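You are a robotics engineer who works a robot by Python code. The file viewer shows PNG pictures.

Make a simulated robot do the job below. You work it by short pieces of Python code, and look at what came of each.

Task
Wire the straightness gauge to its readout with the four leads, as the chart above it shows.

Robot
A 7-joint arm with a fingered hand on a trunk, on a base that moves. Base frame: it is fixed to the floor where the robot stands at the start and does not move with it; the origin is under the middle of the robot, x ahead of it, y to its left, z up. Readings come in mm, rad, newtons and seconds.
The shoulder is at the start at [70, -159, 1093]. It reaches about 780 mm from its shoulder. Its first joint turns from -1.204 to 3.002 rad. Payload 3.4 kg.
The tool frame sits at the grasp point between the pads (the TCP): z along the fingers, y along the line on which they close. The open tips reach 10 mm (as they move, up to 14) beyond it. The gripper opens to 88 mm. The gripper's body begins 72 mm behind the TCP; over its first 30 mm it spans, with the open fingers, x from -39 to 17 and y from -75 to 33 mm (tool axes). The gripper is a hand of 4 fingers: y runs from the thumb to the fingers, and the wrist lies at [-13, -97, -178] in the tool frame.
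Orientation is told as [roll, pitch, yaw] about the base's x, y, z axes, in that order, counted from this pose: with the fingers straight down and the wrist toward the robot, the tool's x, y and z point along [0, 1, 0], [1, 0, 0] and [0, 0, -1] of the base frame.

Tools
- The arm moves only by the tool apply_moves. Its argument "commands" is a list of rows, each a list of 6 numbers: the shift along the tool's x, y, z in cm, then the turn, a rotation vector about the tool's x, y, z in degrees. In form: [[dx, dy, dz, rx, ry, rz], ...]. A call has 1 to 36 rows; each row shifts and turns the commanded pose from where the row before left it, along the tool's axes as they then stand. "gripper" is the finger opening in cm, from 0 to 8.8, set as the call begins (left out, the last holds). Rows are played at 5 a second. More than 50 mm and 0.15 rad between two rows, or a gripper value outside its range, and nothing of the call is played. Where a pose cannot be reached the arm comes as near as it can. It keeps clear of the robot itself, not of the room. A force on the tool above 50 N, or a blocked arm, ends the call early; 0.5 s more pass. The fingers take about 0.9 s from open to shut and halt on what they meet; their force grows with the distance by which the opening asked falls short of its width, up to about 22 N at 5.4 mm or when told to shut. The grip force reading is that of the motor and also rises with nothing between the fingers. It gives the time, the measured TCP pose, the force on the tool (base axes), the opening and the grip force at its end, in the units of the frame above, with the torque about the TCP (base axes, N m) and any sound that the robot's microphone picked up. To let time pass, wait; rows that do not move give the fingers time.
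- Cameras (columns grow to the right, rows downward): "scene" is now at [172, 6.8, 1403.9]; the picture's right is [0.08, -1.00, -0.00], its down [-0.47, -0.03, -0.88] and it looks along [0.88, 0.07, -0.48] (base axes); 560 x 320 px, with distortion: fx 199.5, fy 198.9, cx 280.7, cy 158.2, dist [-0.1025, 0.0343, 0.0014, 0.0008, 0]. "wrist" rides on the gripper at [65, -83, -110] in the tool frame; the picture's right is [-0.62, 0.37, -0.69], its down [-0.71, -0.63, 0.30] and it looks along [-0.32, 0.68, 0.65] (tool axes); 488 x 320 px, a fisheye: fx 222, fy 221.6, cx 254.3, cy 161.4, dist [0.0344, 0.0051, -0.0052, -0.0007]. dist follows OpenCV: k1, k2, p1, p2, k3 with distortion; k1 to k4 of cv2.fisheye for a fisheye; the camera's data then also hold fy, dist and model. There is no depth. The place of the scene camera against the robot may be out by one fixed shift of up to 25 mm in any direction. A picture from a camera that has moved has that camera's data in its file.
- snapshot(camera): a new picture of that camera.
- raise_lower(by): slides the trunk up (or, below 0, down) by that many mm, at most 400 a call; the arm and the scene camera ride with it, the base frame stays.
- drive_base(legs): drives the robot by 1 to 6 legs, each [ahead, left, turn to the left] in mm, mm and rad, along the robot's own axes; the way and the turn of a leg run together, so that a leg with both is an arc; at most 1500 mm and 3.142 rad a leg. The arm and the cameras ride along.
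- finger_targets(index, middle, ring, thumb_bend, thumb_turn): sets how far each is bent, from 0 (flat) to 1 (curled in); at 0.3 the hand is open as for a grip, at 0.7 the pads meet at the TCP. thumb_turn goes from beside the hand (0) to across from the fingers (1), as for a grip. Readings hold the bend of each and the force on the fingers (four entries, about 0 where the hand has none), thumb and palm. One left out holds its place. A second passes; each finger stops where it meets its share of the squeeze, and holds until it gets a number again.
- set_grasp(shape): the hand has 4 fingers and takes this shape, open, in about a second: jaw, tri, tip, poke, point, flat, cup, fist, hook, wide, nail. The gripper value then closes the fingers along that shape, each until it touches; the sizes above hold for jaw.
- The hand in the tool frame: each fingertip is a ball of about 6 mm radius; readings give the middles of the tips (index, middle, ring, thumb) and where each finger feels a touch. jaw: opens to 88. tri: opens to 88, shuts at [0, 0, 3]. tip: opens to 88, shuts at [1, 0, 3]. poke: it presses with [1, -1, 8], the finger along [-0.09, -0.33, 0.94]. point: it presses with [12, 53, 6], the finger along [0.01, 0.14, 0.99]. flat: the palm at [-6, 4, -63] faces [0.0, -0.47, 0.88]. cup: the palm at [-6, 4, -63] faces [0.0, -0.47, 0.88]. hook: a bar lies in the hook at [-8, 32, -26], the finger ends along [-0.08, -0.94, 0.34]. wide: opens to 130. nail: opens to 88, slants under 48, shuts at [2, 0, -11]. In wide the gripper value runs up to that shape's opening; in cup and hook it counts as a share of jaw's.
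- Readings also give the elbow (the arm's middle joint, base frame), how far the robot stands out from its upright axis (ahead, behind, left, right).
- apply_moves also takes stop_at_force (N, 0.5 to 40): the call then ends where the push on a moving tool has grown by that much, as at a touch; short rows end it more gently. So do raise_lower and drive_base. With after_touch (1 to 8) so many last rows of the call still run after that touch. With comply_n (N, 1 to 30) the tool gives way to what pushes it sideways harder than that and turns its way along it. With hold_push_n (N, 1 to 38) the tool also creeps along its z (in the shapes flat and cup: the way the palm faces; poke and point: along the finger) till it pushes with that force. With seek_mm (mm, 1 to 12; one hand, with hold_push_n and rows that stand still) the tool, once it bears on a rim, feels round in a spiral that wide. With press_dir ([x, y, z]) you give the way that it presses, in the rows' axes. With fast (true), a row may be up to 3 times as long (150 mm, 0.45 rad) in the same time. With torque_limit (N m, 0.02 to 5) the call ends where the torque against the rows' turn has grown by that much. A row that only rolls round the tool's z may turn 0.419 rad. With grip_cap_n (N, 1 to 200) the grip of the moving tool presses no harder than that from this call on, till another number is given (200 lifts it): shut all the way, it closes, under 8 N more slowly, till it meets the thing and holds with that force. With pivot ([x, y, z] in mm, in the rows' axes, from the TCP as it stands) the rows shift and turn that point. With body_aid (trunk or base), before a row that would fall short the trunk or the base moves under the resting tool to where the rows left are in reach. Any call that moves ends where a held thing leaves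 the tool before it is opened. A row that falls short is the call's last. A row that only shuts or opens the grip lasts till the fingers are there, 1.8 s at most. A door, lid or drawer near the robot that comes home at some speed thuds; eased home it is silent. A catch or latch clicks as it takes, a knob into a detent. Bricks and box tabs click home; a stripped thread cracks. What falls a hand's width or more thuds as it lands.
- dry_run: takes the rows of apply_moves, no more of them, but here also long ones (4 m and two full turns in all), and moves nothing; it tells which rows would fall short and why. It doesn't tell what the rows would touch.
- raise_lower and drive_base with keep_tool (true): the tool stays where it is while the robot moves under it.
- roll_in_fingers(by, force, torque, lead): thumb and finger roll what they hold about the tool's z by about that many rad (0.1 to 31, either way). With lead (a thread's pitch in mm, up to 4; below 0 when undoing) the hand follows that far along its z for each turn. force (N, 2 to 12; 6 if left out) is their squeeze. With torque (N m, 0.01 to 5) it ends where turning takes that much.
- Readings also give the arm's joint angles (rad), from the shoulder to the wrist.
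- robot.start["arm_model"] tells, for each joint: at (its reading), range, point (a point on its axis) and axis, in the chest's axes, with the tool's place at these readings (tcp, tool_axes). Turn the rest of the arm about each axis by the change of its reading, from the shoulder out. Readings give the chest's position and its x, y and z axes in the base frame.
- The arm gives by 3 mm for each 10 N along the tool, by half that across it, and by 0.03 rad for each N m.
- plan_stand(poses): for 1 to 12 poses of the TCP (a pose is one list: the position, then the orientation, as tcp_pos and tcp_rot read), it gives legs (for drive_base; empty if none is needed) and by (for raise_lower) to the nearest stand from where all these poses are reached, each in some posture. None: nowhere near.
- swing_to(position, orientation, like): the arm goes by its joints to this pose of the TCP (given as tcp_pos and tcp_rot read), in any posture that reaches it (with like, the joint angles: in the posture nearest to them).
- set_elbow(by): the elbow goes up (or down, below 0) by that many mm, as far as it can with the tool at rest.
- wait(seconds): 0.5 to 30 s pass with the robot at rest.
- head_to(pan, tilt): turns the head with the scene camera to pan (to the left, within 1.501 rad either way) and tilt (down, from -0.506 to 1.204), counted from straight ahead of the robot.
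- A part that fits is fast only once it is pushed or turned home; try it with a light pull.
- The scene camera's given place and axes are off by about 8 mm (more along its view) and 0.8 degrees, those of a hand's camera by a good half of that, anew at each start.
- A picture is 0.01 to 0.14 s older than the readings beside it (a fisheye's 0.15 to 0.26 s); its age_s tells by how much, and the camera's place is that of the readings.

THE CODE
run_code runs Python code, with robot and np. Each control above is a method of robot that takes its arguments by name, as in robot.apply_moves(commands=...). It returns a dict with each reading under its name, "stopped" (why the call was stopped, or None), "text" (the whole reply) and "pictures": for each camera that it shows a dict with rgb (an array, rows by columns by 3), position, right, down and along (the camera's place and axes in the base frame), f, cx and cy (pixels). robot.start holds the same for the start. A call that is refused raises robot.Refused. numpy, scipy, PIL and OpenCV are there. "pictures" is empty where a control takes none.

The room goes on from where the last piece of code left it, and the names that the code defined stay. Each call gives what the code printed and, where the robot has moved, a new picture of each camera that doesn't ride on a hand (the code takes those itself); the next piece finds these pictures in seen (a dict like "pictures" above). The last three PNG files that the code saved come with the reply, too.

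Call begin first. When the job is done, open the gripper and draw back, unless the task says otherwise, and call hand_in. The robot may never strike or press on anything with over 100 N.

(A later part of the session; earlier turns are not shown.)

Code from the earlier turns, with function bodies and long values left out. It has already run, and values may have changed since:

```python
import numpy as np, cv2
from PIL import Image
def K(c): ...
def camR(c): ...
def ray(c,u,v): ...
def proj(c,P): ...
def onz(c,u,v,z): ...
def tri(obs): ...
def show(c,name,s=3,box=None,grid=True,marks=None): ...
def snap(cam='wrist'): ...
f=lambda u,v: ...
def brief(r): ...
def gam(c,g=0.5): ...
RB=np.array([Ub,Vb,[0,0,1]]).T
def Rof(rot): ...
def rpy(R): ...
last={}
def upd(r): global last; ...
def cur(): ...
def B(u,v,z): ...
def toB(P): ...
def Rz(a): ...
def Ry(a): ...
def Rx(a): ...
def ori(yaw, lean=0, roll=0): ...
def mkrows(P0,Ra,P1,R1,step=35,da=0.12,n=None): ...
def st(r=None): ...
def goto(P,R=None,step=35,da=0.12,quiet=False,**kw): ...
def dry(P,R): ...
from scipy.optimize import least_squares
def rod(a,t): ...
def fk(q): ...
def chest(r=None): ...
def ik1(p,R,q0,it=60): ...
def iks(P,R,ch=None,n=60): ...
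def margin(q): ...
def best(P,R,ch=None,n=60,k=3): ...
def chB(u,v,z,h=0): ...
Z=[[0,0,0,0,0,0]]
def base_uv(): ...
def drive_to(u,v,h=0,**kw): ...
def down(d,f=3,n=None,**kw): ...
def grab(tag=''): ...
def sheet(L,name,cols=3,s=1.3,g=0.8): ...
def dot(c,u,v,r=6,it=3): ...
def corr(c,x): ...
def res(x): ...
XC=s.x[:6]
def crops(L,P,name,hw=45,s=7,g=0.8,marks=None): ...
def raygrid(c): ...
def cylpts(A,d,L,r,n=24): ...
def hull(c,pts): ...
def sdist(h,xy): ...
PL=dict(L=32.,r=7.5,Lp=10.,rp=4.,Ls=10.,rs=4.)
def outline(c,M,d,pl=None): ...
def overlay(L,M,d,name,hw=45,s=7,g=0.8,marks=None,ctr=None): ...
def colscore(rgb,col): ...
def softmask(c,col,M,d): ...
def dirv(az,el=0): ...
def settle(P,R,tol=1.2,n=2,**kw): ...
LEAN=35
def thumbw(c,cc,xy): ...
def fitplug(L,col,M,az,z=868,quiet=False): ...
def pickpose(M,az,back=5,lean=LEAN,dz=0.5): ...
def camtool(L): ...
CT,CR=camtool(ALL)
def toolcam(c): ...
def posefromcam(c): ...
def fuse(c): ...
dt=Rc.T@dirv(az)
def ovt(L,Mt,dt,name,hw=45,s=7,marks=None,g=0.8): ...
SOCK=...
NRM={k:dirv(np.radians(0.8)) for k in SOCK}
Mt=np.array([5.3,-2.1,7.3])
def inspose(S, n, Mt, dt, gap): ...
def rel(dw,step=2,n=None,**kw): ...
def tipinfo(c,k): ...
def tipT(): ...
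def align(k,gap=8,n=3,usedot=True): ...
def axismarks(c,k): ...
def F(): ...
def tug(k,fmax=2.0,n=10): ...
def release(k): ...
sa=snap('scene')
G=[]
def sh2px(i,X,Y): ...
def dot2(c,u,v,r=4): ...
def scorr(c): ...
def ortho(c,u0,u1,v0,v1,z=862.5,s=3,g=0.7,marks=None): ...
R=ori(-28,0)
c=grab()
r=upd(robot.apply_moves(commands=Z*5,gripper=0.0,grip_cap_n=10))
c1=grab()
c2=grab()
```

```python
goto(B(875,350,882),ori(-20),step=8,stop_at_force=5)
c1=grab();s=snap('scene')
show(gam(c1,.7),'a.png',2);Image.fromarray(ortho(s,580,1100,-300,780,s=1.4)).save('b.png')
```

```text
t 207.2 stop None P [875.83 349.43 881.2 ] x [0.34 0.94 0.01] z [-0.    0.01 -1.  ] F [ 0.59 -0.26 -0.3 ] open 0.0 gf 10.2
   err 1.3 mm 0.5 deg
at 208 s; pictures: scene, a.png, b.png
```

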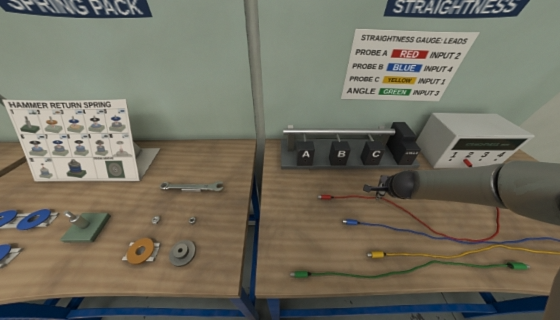

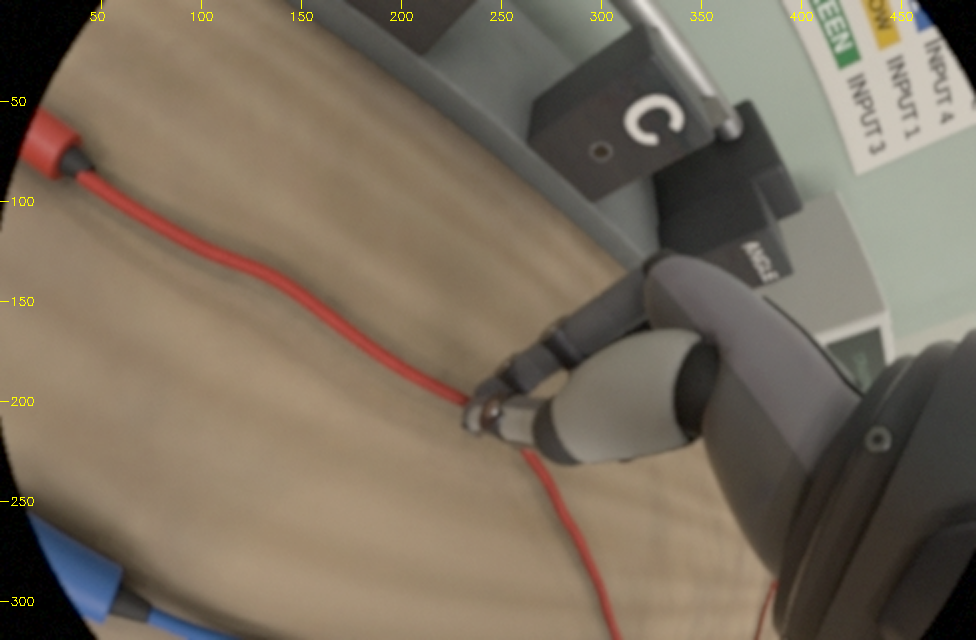

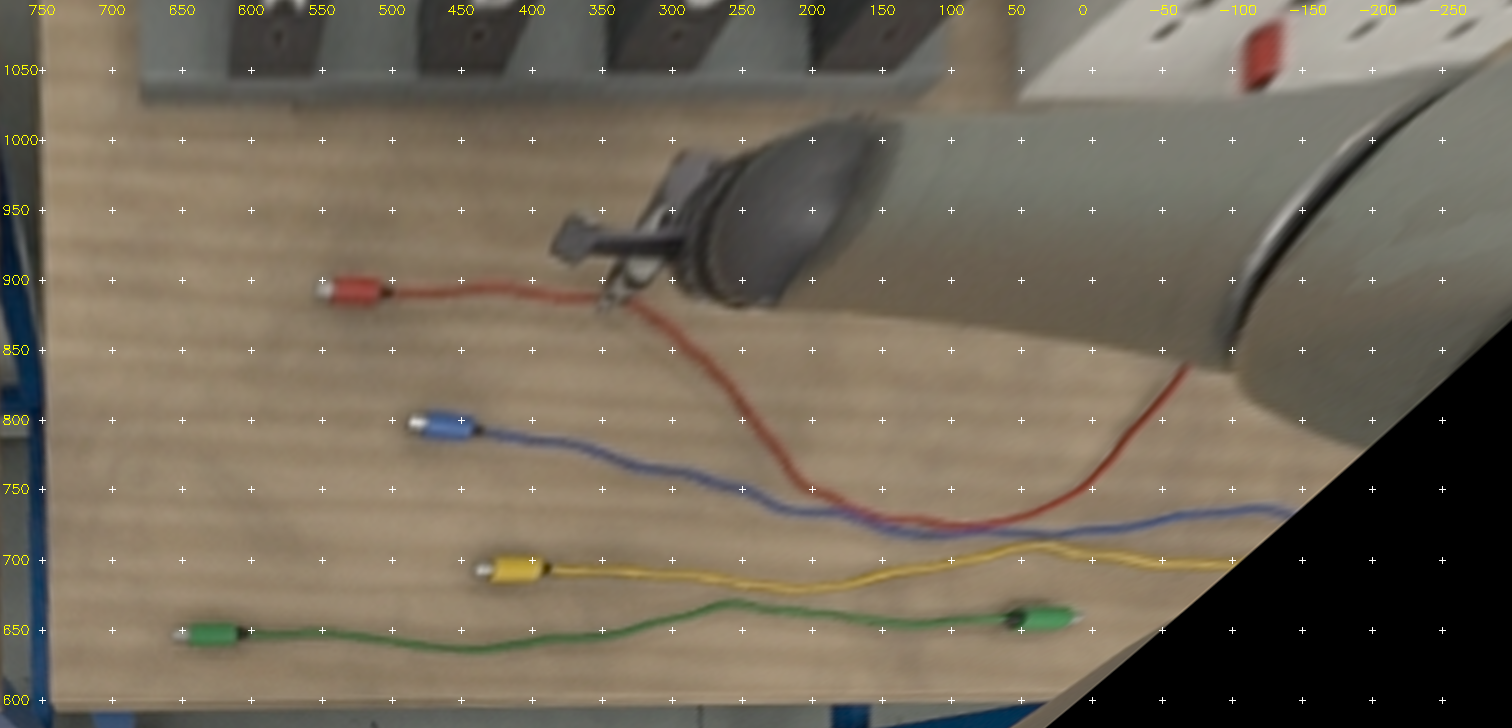

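```python
goto(B(885,355,872),ori(-20),step=4,stop_at_force=3,quiet=True)
upd(robot.apply_moves(commands=Z*4,gripper=3.0,grip_cap_n=200))
rel([0,0,50.],step=12)
def hover(M,az,h=45,b=20,lat=0):
    R=ori(np.degrees(az)-90,LEAN);P=M+[0,0,h]-dirv(az)*b-R[:,1]*lat
    t=dry(P,R)
    if 'every row' not in t: print(t); return None
    goto(P,R,quiet=True);print(last['joint angles']);return grab()
def blob(c,col,M,rad=60):
    cc=corr(c,XC);sc=colscore(c['rgb'],col);thr={'red':.2,'blue':.1,'green':.08,'yellow':.22}[col]
    m=cv2.morphologyEx((sc>thr).astype(np.uint8),cv2.MORPH_OPEN,cv2.getStructuringElement(cv2.MORPH_ELLIPSE,(9,9)))
    n,lab,stt,cen=cv2.connectedComponentsWithStats(m)
    p=proj(cc,M)[0];i=1+np.argmin(np.linalg.norm(cen[1:]-p,axis=1))
    return onz(cc,*cen[i],868)
M=B(890,525,868);az=np.radians(90)
c=hover(M,az,h=45,b=35)
M=blob(c,'red',M);M,az=fitplug([c],'red',M,az)
overlay([c],M,dirv(az),'a.png',hw=60,s=6);
```

```text
[1.765, 1.089, 0.935, 1.604, 2.149, 0.293, -2.878]
plug [956.01 523.14 867.97] az 79.8 cost 29.0
at 215 s; pictures: scene, a.png
```

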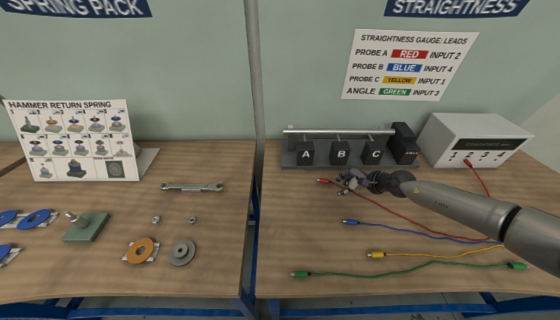

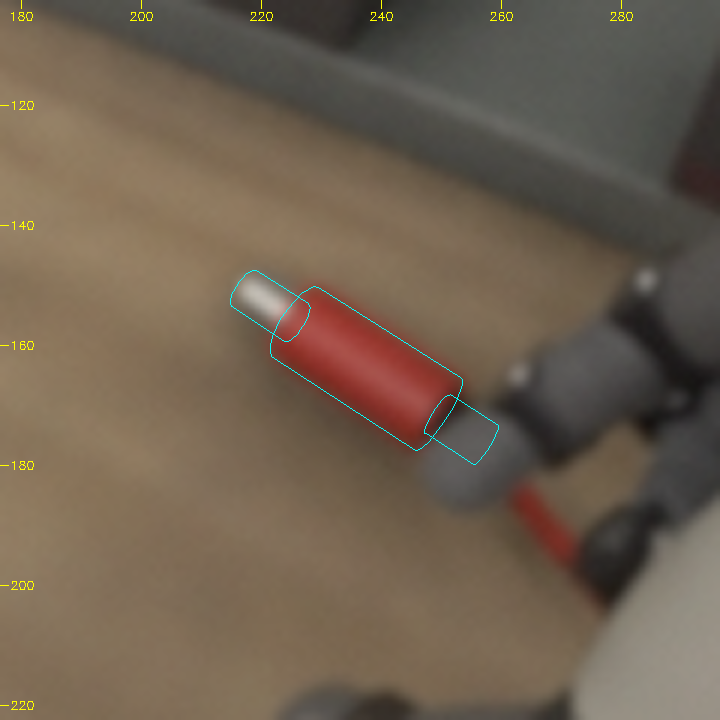

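```python
def pick(col,M,az,back=5):
    c=hover(M,az,h=30,b=30)
    M1,az1=fitplug([c],col,M,az)
    if np.linalg.norm(M1-M)>5: print('moved!',toB(M1-M)); return None
    P,R=pickpose(M1,az1,back=back)
    goto(P+[0,0,14],R,step=10,quiet=True,stop_at_force=4)
    c0=grab(); M2,az2=fitplug([c0],col,M1,az1)
    P,R=pickpose(0.5*(M1+M2),0.5*(az1+az2),back=back)
    Pf,Rf=fuse(c0); r=rel(P-Pf,step=3,stop_at_force=2.5);st()
    c1=grab();M3,az3=fitplug([c1],col,M2,az2)
    Pc,Rc=posefromcam(c1);print('before close: plug in tool',Rc.T@(M3-Pc),Rc.T@dirv(az3))
    return c0,c1,M3,az3
def close(col,M,az):
    global Mt,dt
    r=upd(robot.apply_moves(commands=Z*5,gripper=0.0));print(r['opening'],r['finger forces'],r['fingertips'],r['wrist_force'])
    c2=grab();M,az=fitplug([c2],col,M,az)
    Pc,Rc=posefromcam(c2);Mt=Rc.T@(M-Pc);dt=Rc.T@dirv(az)
    pc=0.5*(c2['tips'][0]+c2['tips'][3]);e=Mt-pc;e-=dt*(e@dt);los=Mt-CT;los/=np.linalg.norm(los)
    print('in tool',Mt,dt,'off pinch',e,'along sight',round(e@los,2))
    Mt=Mt-los*0.5*(e@los)
    return c2
o=pick('red',M,az)
if o: overlay(list(o[:2]),o[2],dirv(o[3]),'a.png',hw=60,s=6)
```

```text
[1.714, 0.867, 0.885, 1.363, 2.145, 0.185, -2.663]
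plug [954.86 520.66 868.  ] az 79.6 cost 11.7
plug [955.22 520.31 868.13] az 81.1 cost 11.8
t 220.5 stop None P [953.73 514.37 871.8 ] x [0.15 0.81 0.57] z [ 0.1   0.56 -0.82] F [0.1  0.03 0.1 ] open 28.9 gf 0.0
plug [954.79 519.93 868.41] az 80.7 cost 23.9
before close: plug in tool [2.85 1.62 6.1 ] [ 0.82 -0.02  0.57]
at 221 s; pictures: scene, a.png
```

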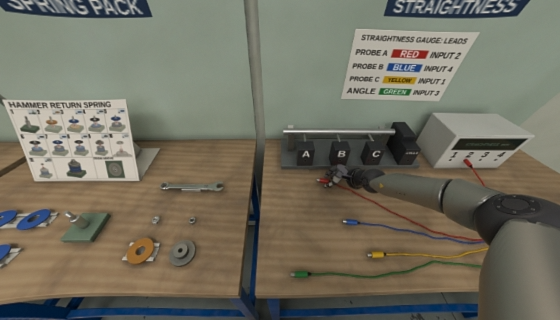

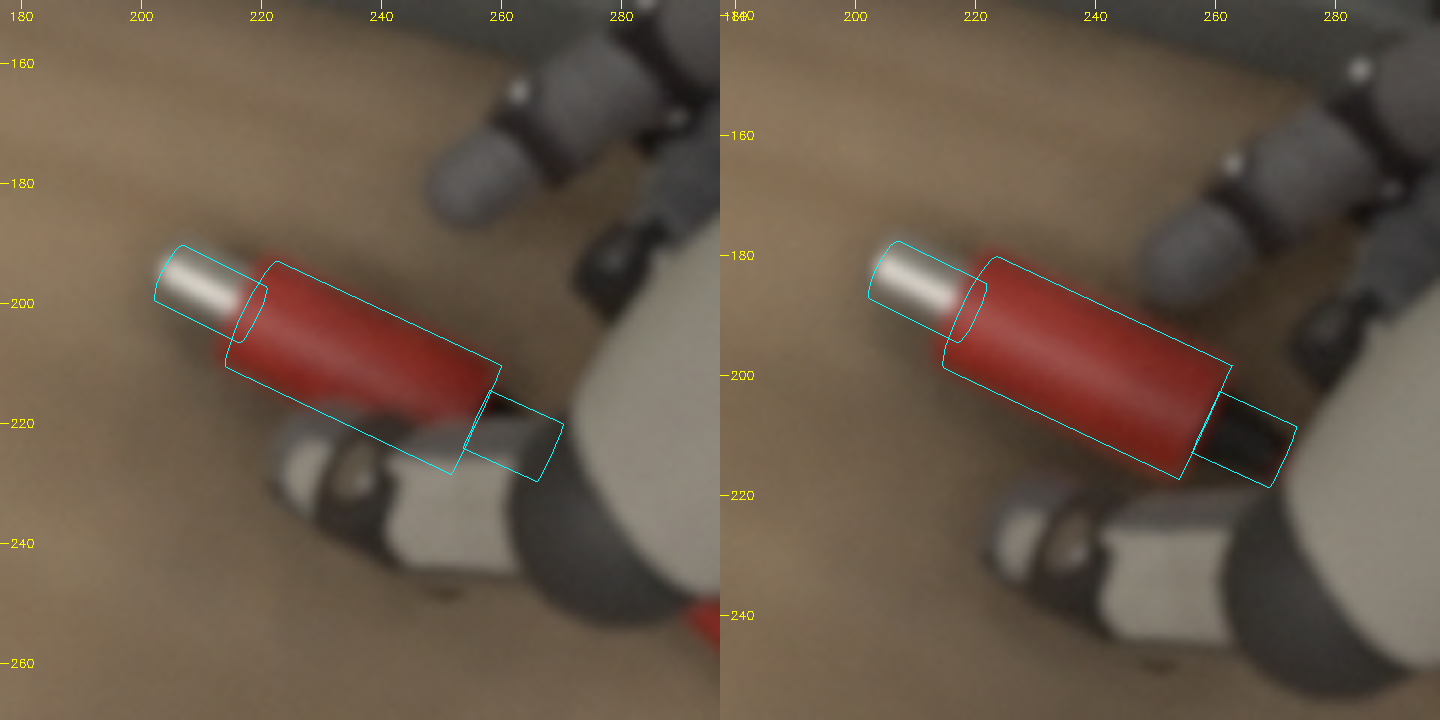

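```python
c2=close('red',o[2],o[3])
rel(B(-10,0,42),step=8)
P,R=inspose(SOCK['A'],NRM['A'],Mt,dt,40);t=dry(P,R);print(t)
if 'every row' in t:
    goto(P,R,step=12,da=0.08);print(last['joint angles'])
    print(dry(*inspose(SOCK['A'],NRM['A'],Mt,dt,-25)))
c3=grab();print(c3['tips'],last['opening'])
ovt([c2,c3],Mt,dt,'a.png',hw=70,s=6,marks=np.array([SOCK['A']]),g=.6)
```

```text
8.4 [21.3, 0.1, 0.0, 0.1, 21.6, 0.0] [[1.0, 9.0, 3.3], [-8.0, -2.9, -46.8], [-19.4, -5.6, -53.5], [0.2, -11.6, 1.9]] [0.0, 0.2, 1.0]
plug [952.5  521.24 868.09] az 83.2 cost 10.7
in tool [ 3.12 -0.77  7.18] [ 0.82 -0.06  0.57] off pinch [-1.28  0.83  1.94] along sight 2.4
every row is in reach
fingertips at the last pose, as now bent (base frame): [[1060.0, 318.0, 912.0], [1028.0, 339.0, 950.0], [1014.0, 345.0, 947.0], [1064.0, 338.0, 912.0]]
t 230.2 stop None P [941.9  586.64 914.3 ] x [ 0.83 -0.03  0.56] z [ 0.56 -0.02 -0.83] F [-0.47 -0.95  0.3 ] open 9.9 gf 10.1
   err 1.5 mm 0.4 deg
[1.525, 0.321, 1.278, 1.353, 0.84, 1.67, -0.206]
every row is in reach
fingertips at the last pose, as now bent (base frame): [[1123.0, 302.0, 911.0], [1092.0, 323.0, 949.0], [1077.0, 329.0, 945.0], [1129.0, 323.0, 912.0]]
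[[  1.    9.    3.3]
 [ -7.2  -1.  -48.9]
 [-22.   -3.6 -55.5]
 [  0.6 -13.1   2.1]] 9.8
at 231 s; pictures: scene, a.png
```

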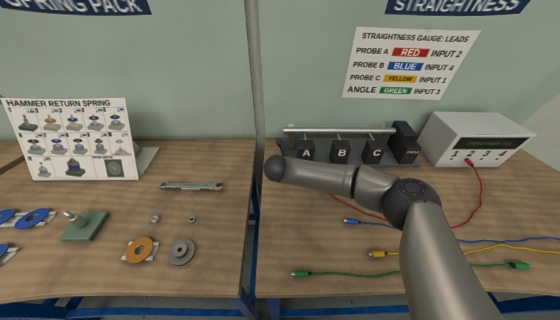

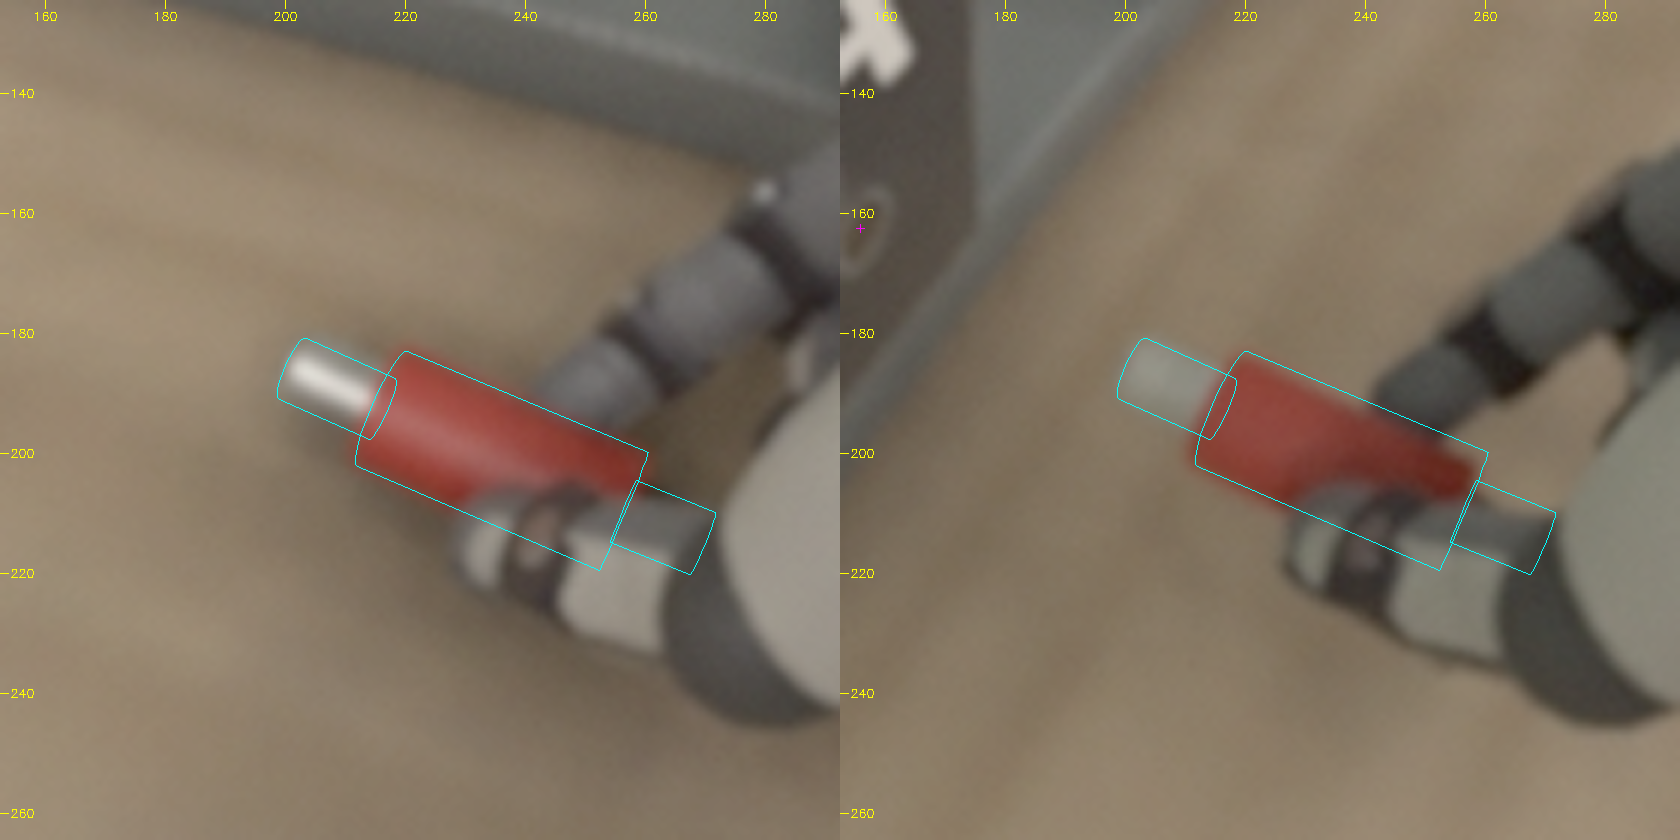

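```python
print(last['text'])
r=upd(robot.apply_moves(commands=Z*5,gripper=0.0,grip_cap_n=200));print(r['opening'],r['gripper_force'],r['finger forces'],r['fingertips'])
rel(B(3,0,0));print(last['gripper_force'])
c4=grab();print(last['gripper_force'],last['finger forces'])
ovt([c3,c4],Mt,dt,'a.png',hw=50,s=8,g=.6)
```

```text
t: 230.8
tcp_pos: [1060.5, 327.3, 914.3]
tcp_rot: [0.599, -0.001, -1.868]
wrist_force: [0.2, -0.8, -0.5]
mean force: [-0.01, 0.01, -0.19]
moment: [0.0, 0.0, 0.02]
opening: 9.8
gripper_force: 9.6
shape: tip
bend: [0.67, 1.0, 1.0, 0.63, 1.0]
finger forces: [7.9, 0.0, 0.0, 0.0, 8.4, 0.0]
fingertips: [[1.0, 9.0, 3.3], [-7.2, -1.0, -48.9], [-22.0, -3.6, -55.5], [0.6, -13.1, 2.1]]
touch: [[0.4, 5.7, 4.6], -, -, [0.1, -8.9, 3.0]]
joint angles: [1.525, 0.321, 1.278, 1.353, 0.838, 1.67, -0.206]
elbow: [763.2, 275.7, 1142.1]
trunk travel left (down, up): [-787.0, 53.0]
robot x, y, heading: [485.4, 581.2, -0.265]
stands out: [630.0, 252.0, 263.0, 294.0]
chest position: [488.2, 579.1, 1165.0]
chest axes: [[0.9669, -0.255, -0.001], [0.255, 0.9669, 0.0008], [0.0008, -0.001, 1.0]]
head pan, tilt: [0.0, 0.752]
9.8 9.5 [7.9, 0.1, 0.0, 0.0, 8.4, 0.0] [[1.0, 9.0, 3.3], [-7.2, -1.0, -48.9], [-22.0, -3.6, -55.5], [0.6, -13.1, 2.1]]
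10.1
10.3 [7.9, 0.0, 0.0, 0.0, 7.8, 0.1]
at 233 s; pictures: scene, a.png
```

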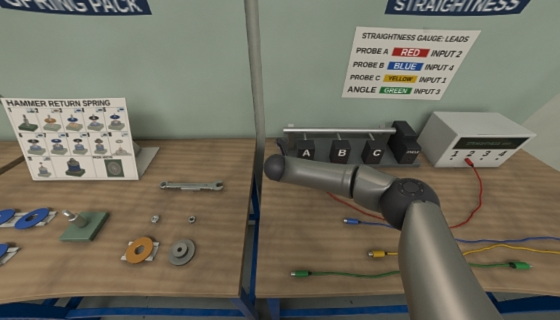

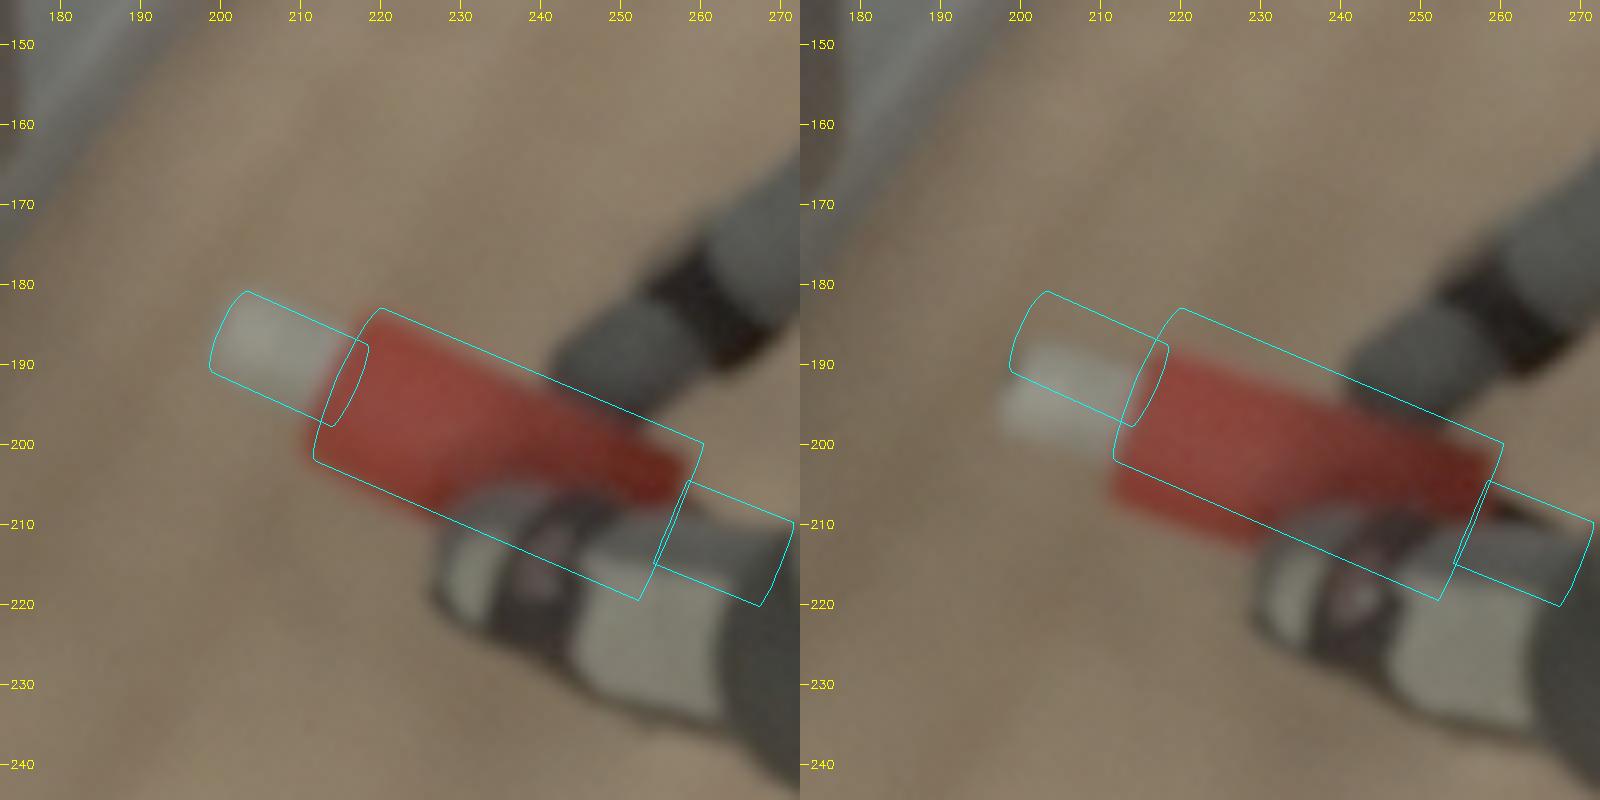

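```python
goto(B(905,545,900),ori(-40,LEAN),step=12,da=0.08)
goto(B(905,545,866),ori(-40,LEAN),step=3,stop_at_force=2)
upd(robot.apply_moves(commands=Z*5,gripper=3.0))
c1=grab()
rel([0,0,30.],step=8)
c=grab();M=blob(c,'red',B(910,550,868));M,az=fitplug([c],'red',M,np.radians(65))
sheet([c1,c],'b.png',cols=2,s=2,g=.7)
overlay([c],M,dirv(az),'a.png',hw=60,s=6);
```

```text
t 236.2 stop None P [905.23 544.9  900.2 ] x [0.52 0.63 0.58] z [ 0.37  0.44 -0.82] F [-0.1  -0.03 -0.1 ] open 7.6 gf 10.0
   err 0.3 mm 0.4 deg
t 239.0 stop stopped in row 11: the force on the tool changed by as much as was asked; the commanded pose now lies on the row's line, as far along as the tool got P [904.35 545.5  874.8 ] x [0.53 0.63 0.57] z [ 0.37  0.44 -0.82] F [ 0.59 -0.26 -0.2 ] open 9.7 gf 13.0
   err 8.8 mm 0.3 deg
plug [915.32 551.93 868.07] az 62.6 cost 6.1
at 243 s; pictures: scene, b.png, a.png
```

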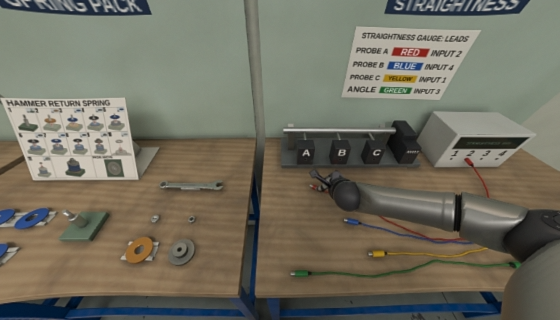

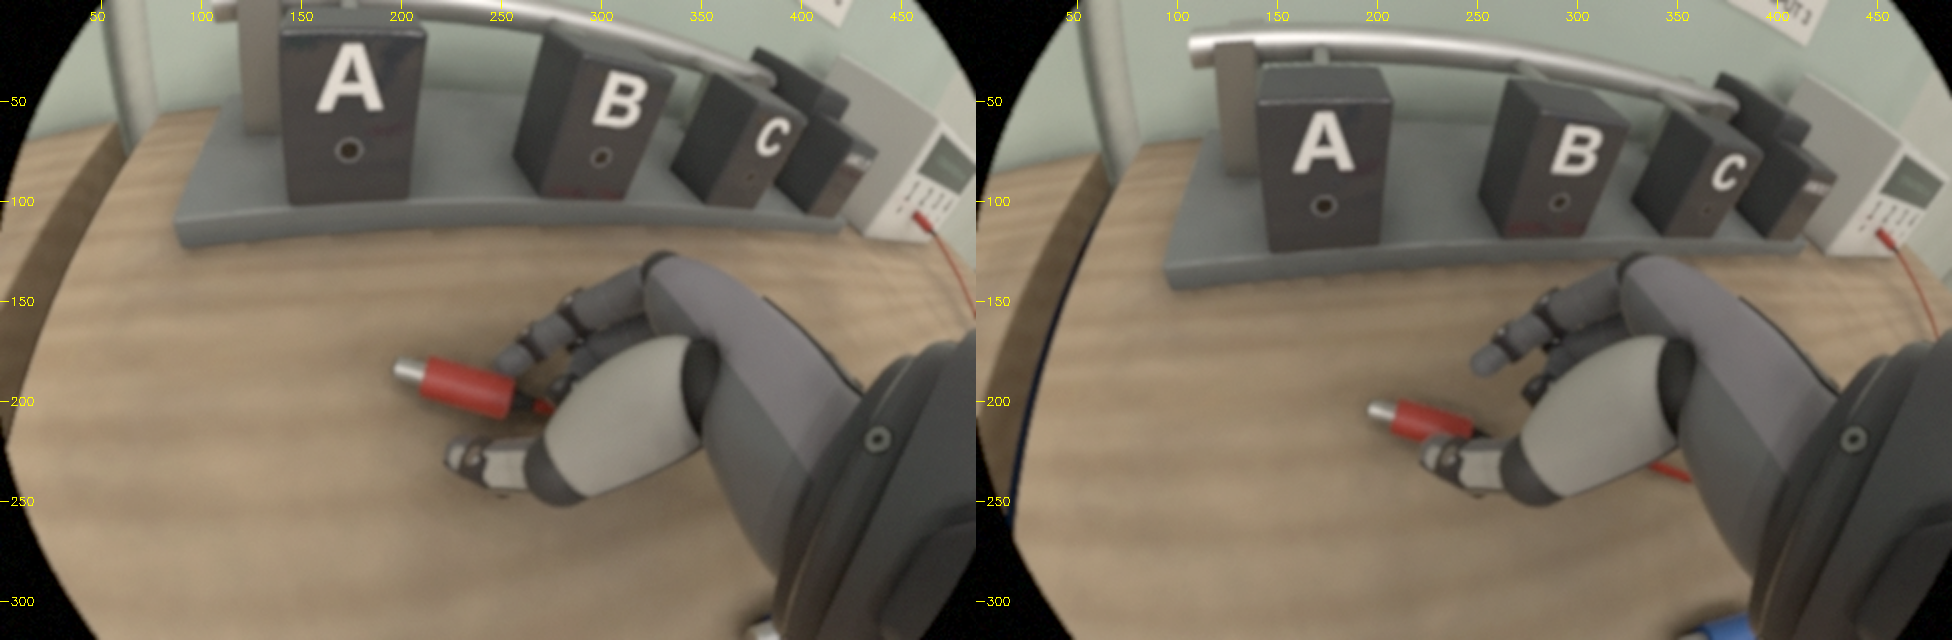

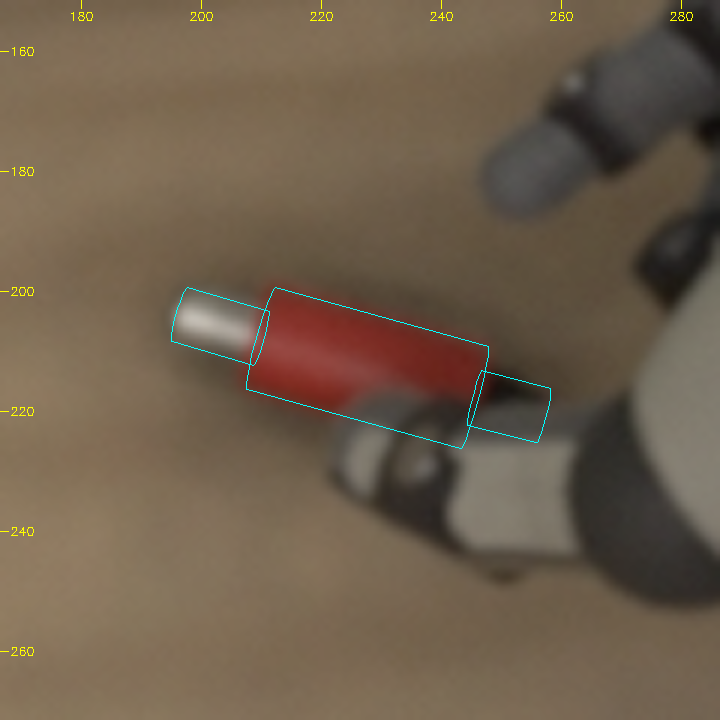

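```python
def pick(col,M,az,back=5):
    c=hover(M,az,h=30,b=30)
    if c is None: return None
    M1,az1=fitplug([c],col,M,az)
    if np.linalg.norm(M1-M)>5: print('moved!',toB(M1-M)); return None
    P,R=pickpose(M1,az1,back=back)
    goto(P+[0,0,14],R,step=10,quiet=True,stop_at_force=4)
    c0=grab(); M2,az2=fitplug([c0],col,M1,az1)
    P,R=pickpose(0.5*(M1+M2),0.5*(az1+az2),back=back)
    Pf,Rf=fuse(c0); d=P-Pf; rel([d[0],d[1],-6],step=3,stop_at_force=2.5)
    r=rel([0,0,-16],step=1.2,stop_at_force=2);st()
    c1=grab();M3,az3=fitplug([c1],col,M2,az2)
    Pc,Rc=posefromcam(c1);print('before close: plug in tool',Rc.T@(M3-Pc),Rc.T@dirv(az3),'z',fuse(c1)[0][2],last.get('touch'))
    return c0,c1,M3,az3
o=pick('red',M,az)
if o: overlay(list(o[:2]),o[2],dirv(o[3]),'a.png',hw=60,s=6)
```

```text
[1.71, 0.984, 0.948, 1.82, 0.48, 0.571, -0.857]
plug [915.33 551.8  868.03] az 62.0 cost 8.2
plug [916.92 550.77 868.17] az 63.7 cost 15.5
t 250.1 stop stopped in row 9: the force on the tool changed by as much as was asked; the commanded pose now lies on the row's line, as far along as the tool got P [912.04 543.39 871.  ] x [0.38 0.73 0.57] z [ 0.26  0.5  -0.82] F [0.99 0.57 0.2 ] open 30.8 gf 0.1
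plug [915.97 550.83 868.4 ] az 62.0 cost 30.0
before close: plug in tool [5.34 0.45 5.72] [0.82 0.01 0.57] z 870.6453224140679 None
at 251 s; pictures: scene, a.png
```

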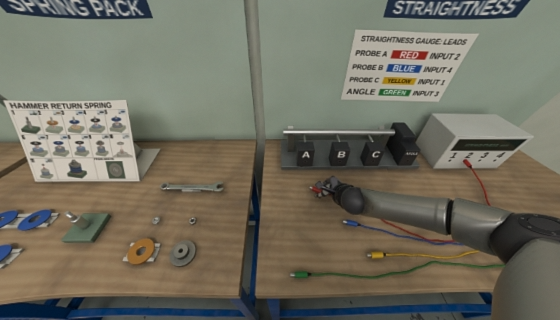

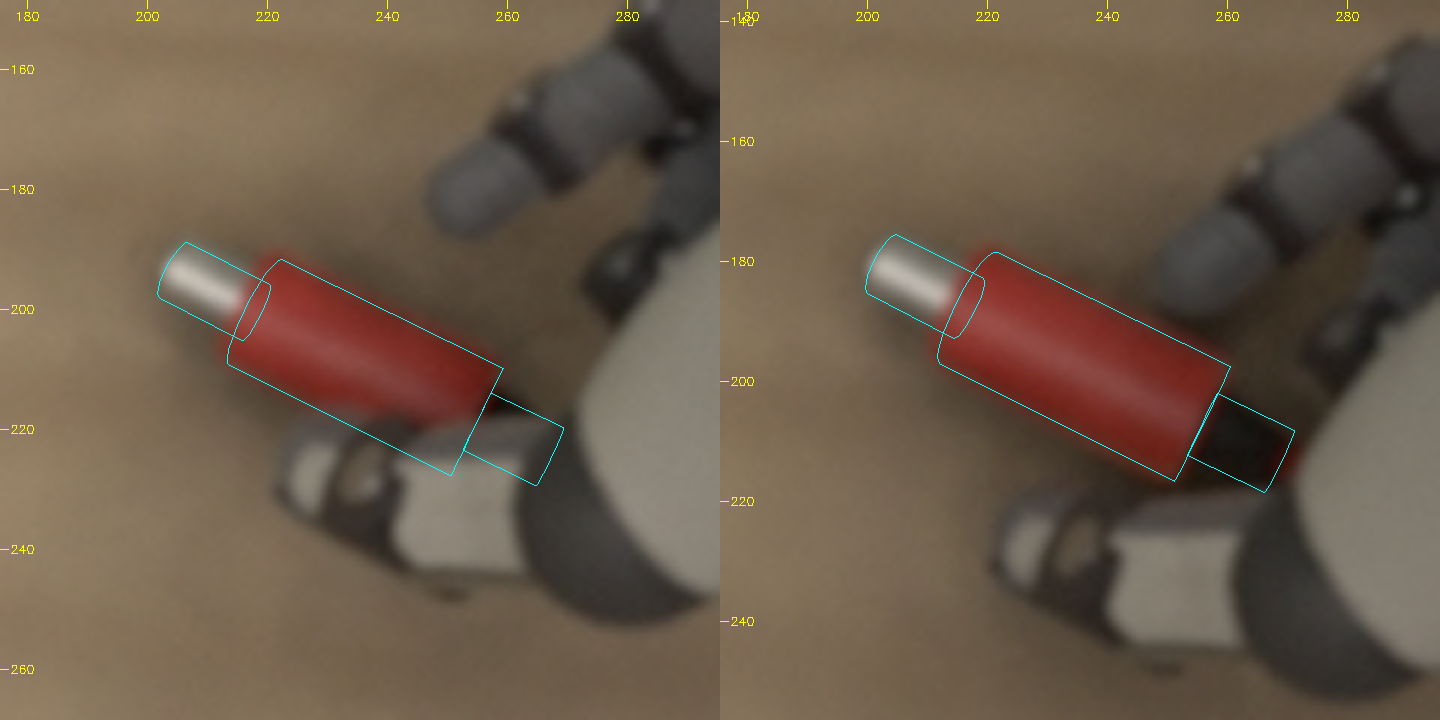

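```python
def press(fz=3):
    for i in range(6):
        f=last.get('mean force',last['wrist_force'])[2]
        if i>0 and f>fz-0.7: break
        P,R=cur();d=np.clip((fz-f)*0.5,0.5,1.5)
        r=upd(robot.apply_moves(commands=mkrows(P,R,P-[0,0,d],R,n=1)+Z*3))
    print('pressed',last['tcp_pos'][2],last['mean force'],last.get('touch'),last['finger forces'])
upd(robot.apply_moves(commands=Z*3,gripper=2.2))
press(3)
c2=close('red',o[2],o[3]);print(last.get('touch'),last['gripper_force'],last['mean force'])
rel(B(0,0,30),step=6)
c3=grab();print(last.get('touch'),last['gripper_force'],last['opening'],c3['tips'])
ovt([c2,c3],Mt,dt,'a.png',hw=50,s=8,g=.6)
```

```text
pressed 871.4 [-0.72, -0.13, 3.43] [[-5.1, 18.2, 8.7], None, None, [-4.9, -19.1, 8.9]] [1.5, 0.0, 0.0, 0.0, 1.6, 0.0]
10.1 [20.8, 0.0, 0.0, 0.0, 22.7, 0.0] [[1.0, 9.4, 3.1], [-6.7, -3.1, -46.5], [-21.1, -6.0, -51.7], [1.9, -12.7, 2.2]] [-1.2, 0.4, 2.3]
plug [913.98 553.68 868.17] az 62.5 cost 14.9
in tool [ 7.34 -1.65  4.73] [ 0.82 -0.    0.57] off pinch [ 0.93  0.02 -1.34] along sight -1.34
[[0.8, 7.6, 3.8], None, None, [1.1, -10.3, 2.6]] 21.9 [-0.45, 0.55, 2.25]
[[1.4, 8.0, 2.9], None, None, [0.1, -8.4, 2.3]] 10.2 11.0 [[  0.4  10.7   3.3]
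 [ -7.1  -1.6 -49.2]
 [-21.2  -3.6 -55.6]
 [ -0.1 -13.2   2.2]]
at 259 s; pictures: scene, a.png
```

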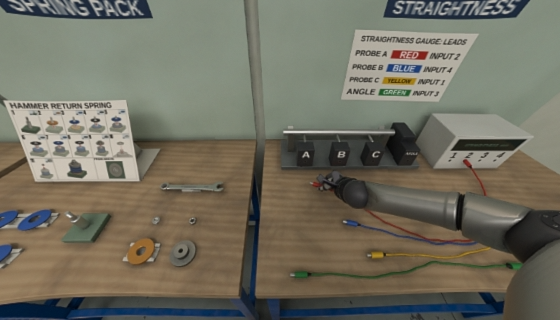

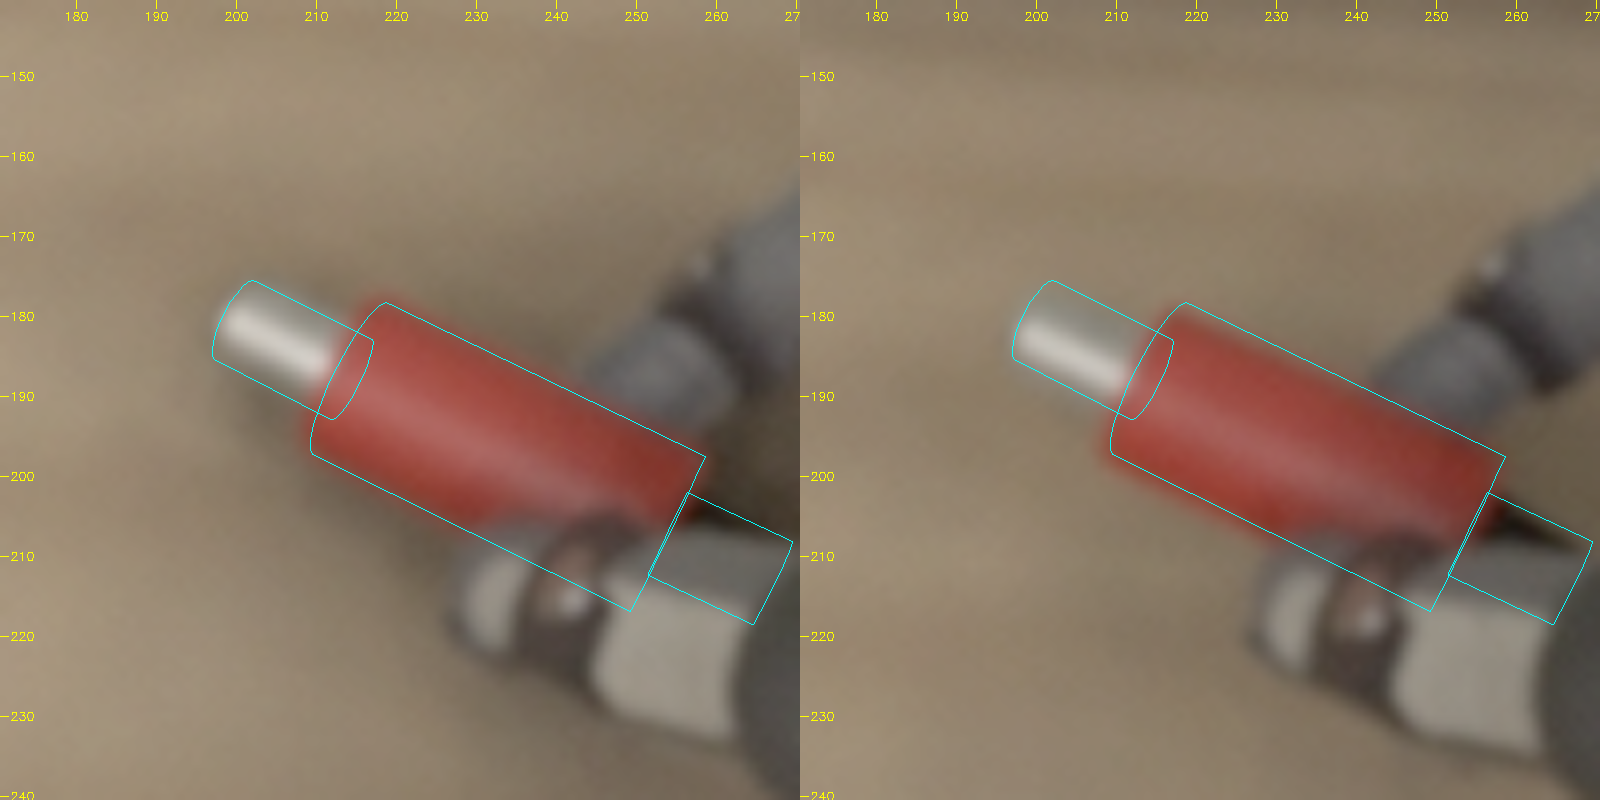

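```python
r=upd(robot.apply_moves(commands=Z*5,grip_cap_n=40));print(r['opening'],r['gripper_force'],r['finger forces'])
r=upd(robot.apply_moves(commands=Z*5,gripper=0.0,grip_cap_n=30));print(r['opening'],r['gripper_force'],r['finger forces'])
rel(B(0,0,10),step=5);print(last['text'])
```

```text
11.8 10.0 [9.5, 0.1, 0.0, 0.0, 9.5, 0.0]
11.8 10.0 [9.5, 0.1, 0.1, 0.0, 9.4, 0.0]
t: 262.2
tcp_pos: [1020.3, 294.7, 908.3]
tcp_rot: [0.605, 0.001, -0.742]
wrist_force: [0.3, 0.1, 0.1]
moment: [-0.04, -0.04, -0.01]
opening: 11.7
gripper_force: 9.4
shape: tip
bend: [0.66, 1.0, 1.0, 0.63, 1.0]
finger forces: [8.9, 0.0, 0.0, 0.0, 8.9, 0.0]
fingertips: [[0.4, 10.7, 3.3], [-7.1, -1.6, -49.2], [-21.2, -3.6, -55.6], [2.1, -13.0, 1.4]]
touch: [[0.4, 6.9, 2.6], -, -, [1.0, -9.1, 1.7]]
joint angles: [1.758, 0.911, 0.925, 1.799, 0.55, 0.595, -0.853]
elbow: [646.2, 157.7, 1190.3]
joints allow a turn about the tool's z of: [2.618, -2.793]
trunk travel left (down, up): [-795.0, 45.0]
robot x, y, heading: [485.4, 581.2, -0.265]
stands out: [614.0, 252.0, 263.0, 443.0]
chest position: [488.5, 576.8, 1171.7]
chest axes: [[0.9669, -0.255, -0.0007], [0.255, 0.9669, 0.0013], [0.0004, -0.0015, 1.0]]
head pan, tilt: [0.0, 0.752]
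at 262 s; pictures: scene
```

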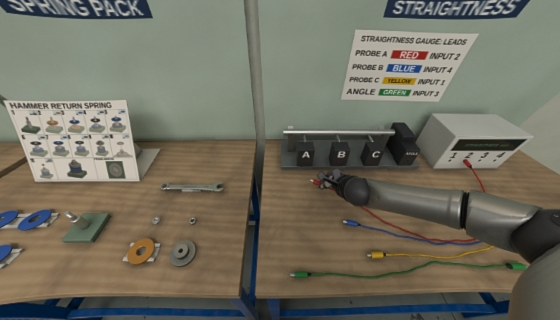

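```python
rel(B(0,0,-32),step=6);st()
r=upd(robot.apply_moves(commands=Z*6,gripper=0.45,grip_cap_n=200));print(r['opening'],r['gripper_force'],r['finger forces'],r['touch'])
rel(B(0,0,15),step=5);st();print(last['finger forces'])
rel(B(0,0,15),step=5);st();print(last['finger forces'])
c4=grab();ovt([c3,c4],Mt,dt,'a.png',hw=50,s=8,g=.6)
```

```text
t 263.8 stop None P [911.72 542.27 875.5 ] x [0.38 0.73 0.57] z [ 0.26  0.5  -0.82] F [ 0.73 -0.01 -0.8 ] open 11.7 gf 9.7
10.9 9.9 [9.3, 0.0, 0.0, 0.0, 9.2, 0.1] [[1.9, 6.6, 4.0], None, None, [0.9, -9.4, 1.9]]
t 266.1 stop None P [912.72 543.57 890.6 ] x [0.38 0.73 0.57] z [ 0.26  0.5  -0.82] F [ 0.9   0.13 -0.6 ] open 10.9 gf 9.4
[9.2, 0.1, 0.0, 0.0, 9.3, 0.0]
t 267.2 stop None P [911.22 542.97 906.  ] x [0.38 0.73 0.57] z [ 0.26  0.5  -0.82] F [-1.01 -0.47 -1.4 ] open 10.9 gf 10.4
[9.2, 0.2, 0.1, 0.0, 9.2, 0.1]
at 268 s; pictures: scene, a.png
```

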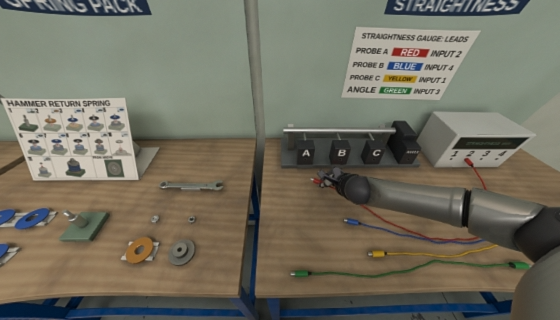

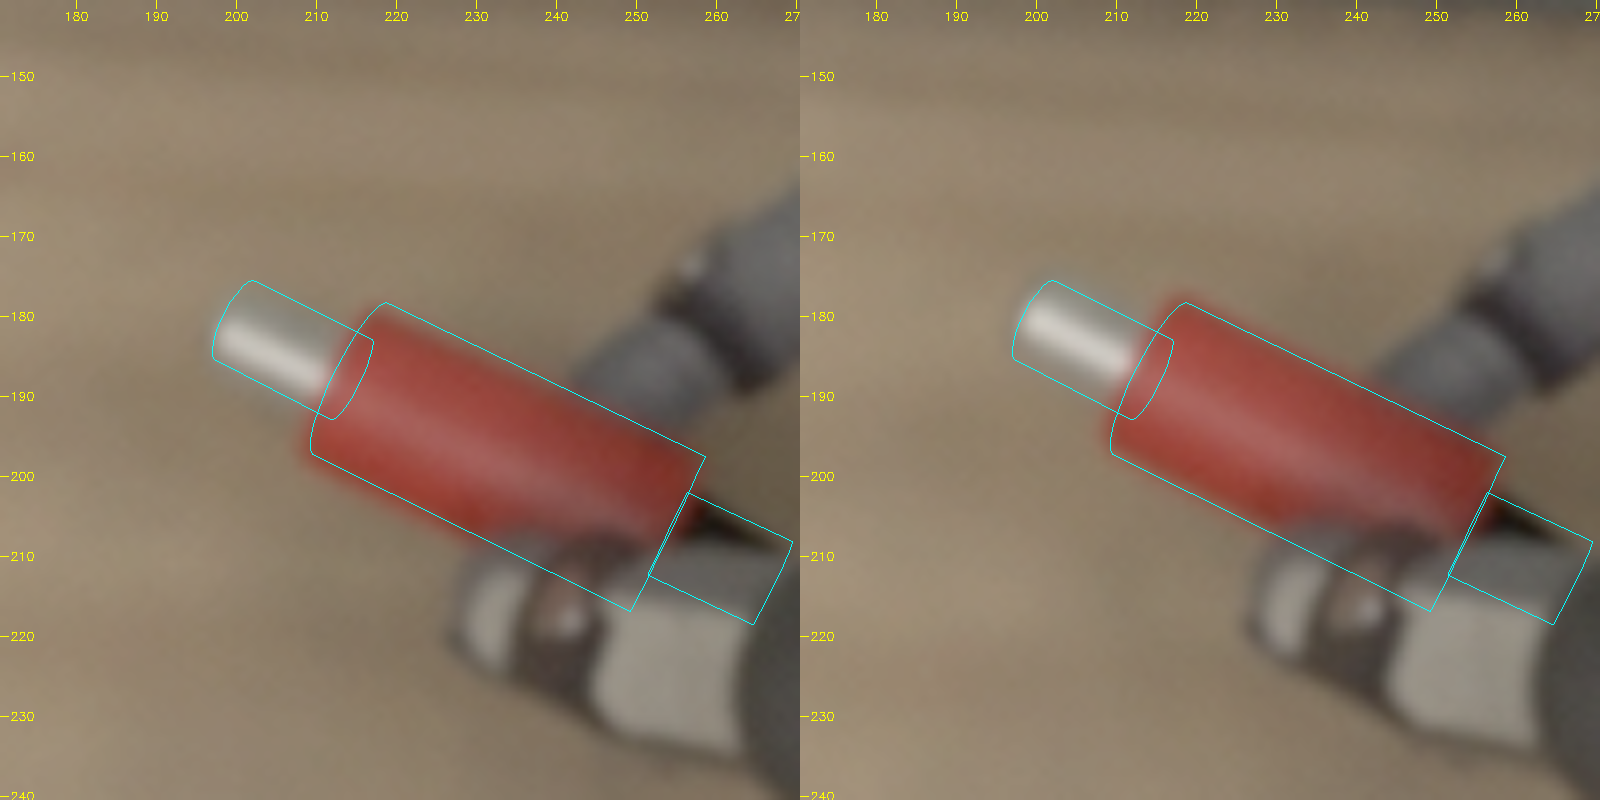

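```python
def refit(c,col):
    global Mt,dt
    tc=toolcam(c);sc=colscore(c['rgb'],col);u,v=proj(tc,Mt)[0].astype(int)
    yy,xx=np.mgrid[v-28:v+28,u-36:u+32];p=sc[yy,xx];xy=np.stack([xx.ravel(),yy.ravel()],1).astype(float)
    h0=hull(tc,cylpts(Mt-dt*PL['L']/2,dt,PL['L'],PL['r']));sd=sdist(h0,xy)
    lo=np.median(p.ravel()[(sd>5)&(sd<12)]);hi=np.median(p.ravel()[sd<-4])
    m=np.clip((p.ravel()-lo)/(hi-lo),0,1)
    t=proj(tc,c['tips'][3])[0];a=t+[1,0];b=t+[60,8];s_=np.clip(((xy-a)@(b-a))/((b-a)@(b-a)),0,1)
    w=(np.linalg.norm(xy-a-s_[:,None]*(b-a),axis=1)>12+s_*8)*1.
    los=(Mt-CT)/np.linalg.norm(Mt-CT);e1=np.cross(los,dt);e1/=np.linalg.norm(e1)
    def pose(x):
        d=dt+x[2]*e1;d/=np.linalg.norm(d);return Mt+x[0]*dt+x[1]*e1,d
    x=np.zeros(3)
    for blur in (2.5,0.8):
        def rs(x):
            M_,d=pose(x);return w*(1/(1+np.exp(np.clip(sdist(hull(tc,cylpts(M_-d*PL['L']/2,d,PL['L'],PL['r'])),xy)/blur,-30,30)))-m)
        s=least_squares(rs,x+1e-3,x_scale=[1,1,.05]);x=s.x
    Mt,dt=pose(x);print('refit along %.1f across %.1f turn %.1f deg'%(x[0],x[1],np.degrees(x[2])),Mt,dt,'cost',round(s.cost,1))
    return x
P,R=inspose(SOCK['A'],NRM['A'],Mt,dt,40)
goto(P,R,step=12,da=0.08);print(last['joint angles'])
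c3=grab();refit(c3,'red')
c=align('A');refit(c,'red');tipinfo(c,'A');print(last['gripper_force'],last['touch'])
ovt([c3,c],Mt,dt,'a.png',hw=60,s=7,marks=axismarks(c,'A'),g=.5)
```

```text
t 270.9 stop None P [940.4  587.59 910.3 ] x [0.82 0.01 0.57] z [ 0.57  0.01 -0.82] F [-0.82 -0.01  0.2 ] open 11.6 gf 10.0
   err 1.9 mm 0.3 deg
[1.585, 0.325, 1.162, 1.396, 0.887, 1.58, -0.169]
refit along 0.3 across 0.5 turn -0.1 deg [ 7.48 -0.83  5.14] [ 0.82 -0.01  0.57] cost 3.4
lateral errs [[-0.3, -1.5], [-0.6, -0.2], [-0.4, -0.4]] gap 7.0 dir [1.   0.03 0.  ]
refit along 0.9 across 0.5 turn 2.7 deg [ 8.42 -0.4   5.44] [0.84 0.03 0.55] cost 5.2
tip-socket [-6.56 -2.35  1.01] dir [ 1.   -0.01  0.02]
9.7 [[0.8, 6.6, 2.9], None, None, [1.7, -8.8, 1.2]]
at 277 s; pictures: scene, a.png
```

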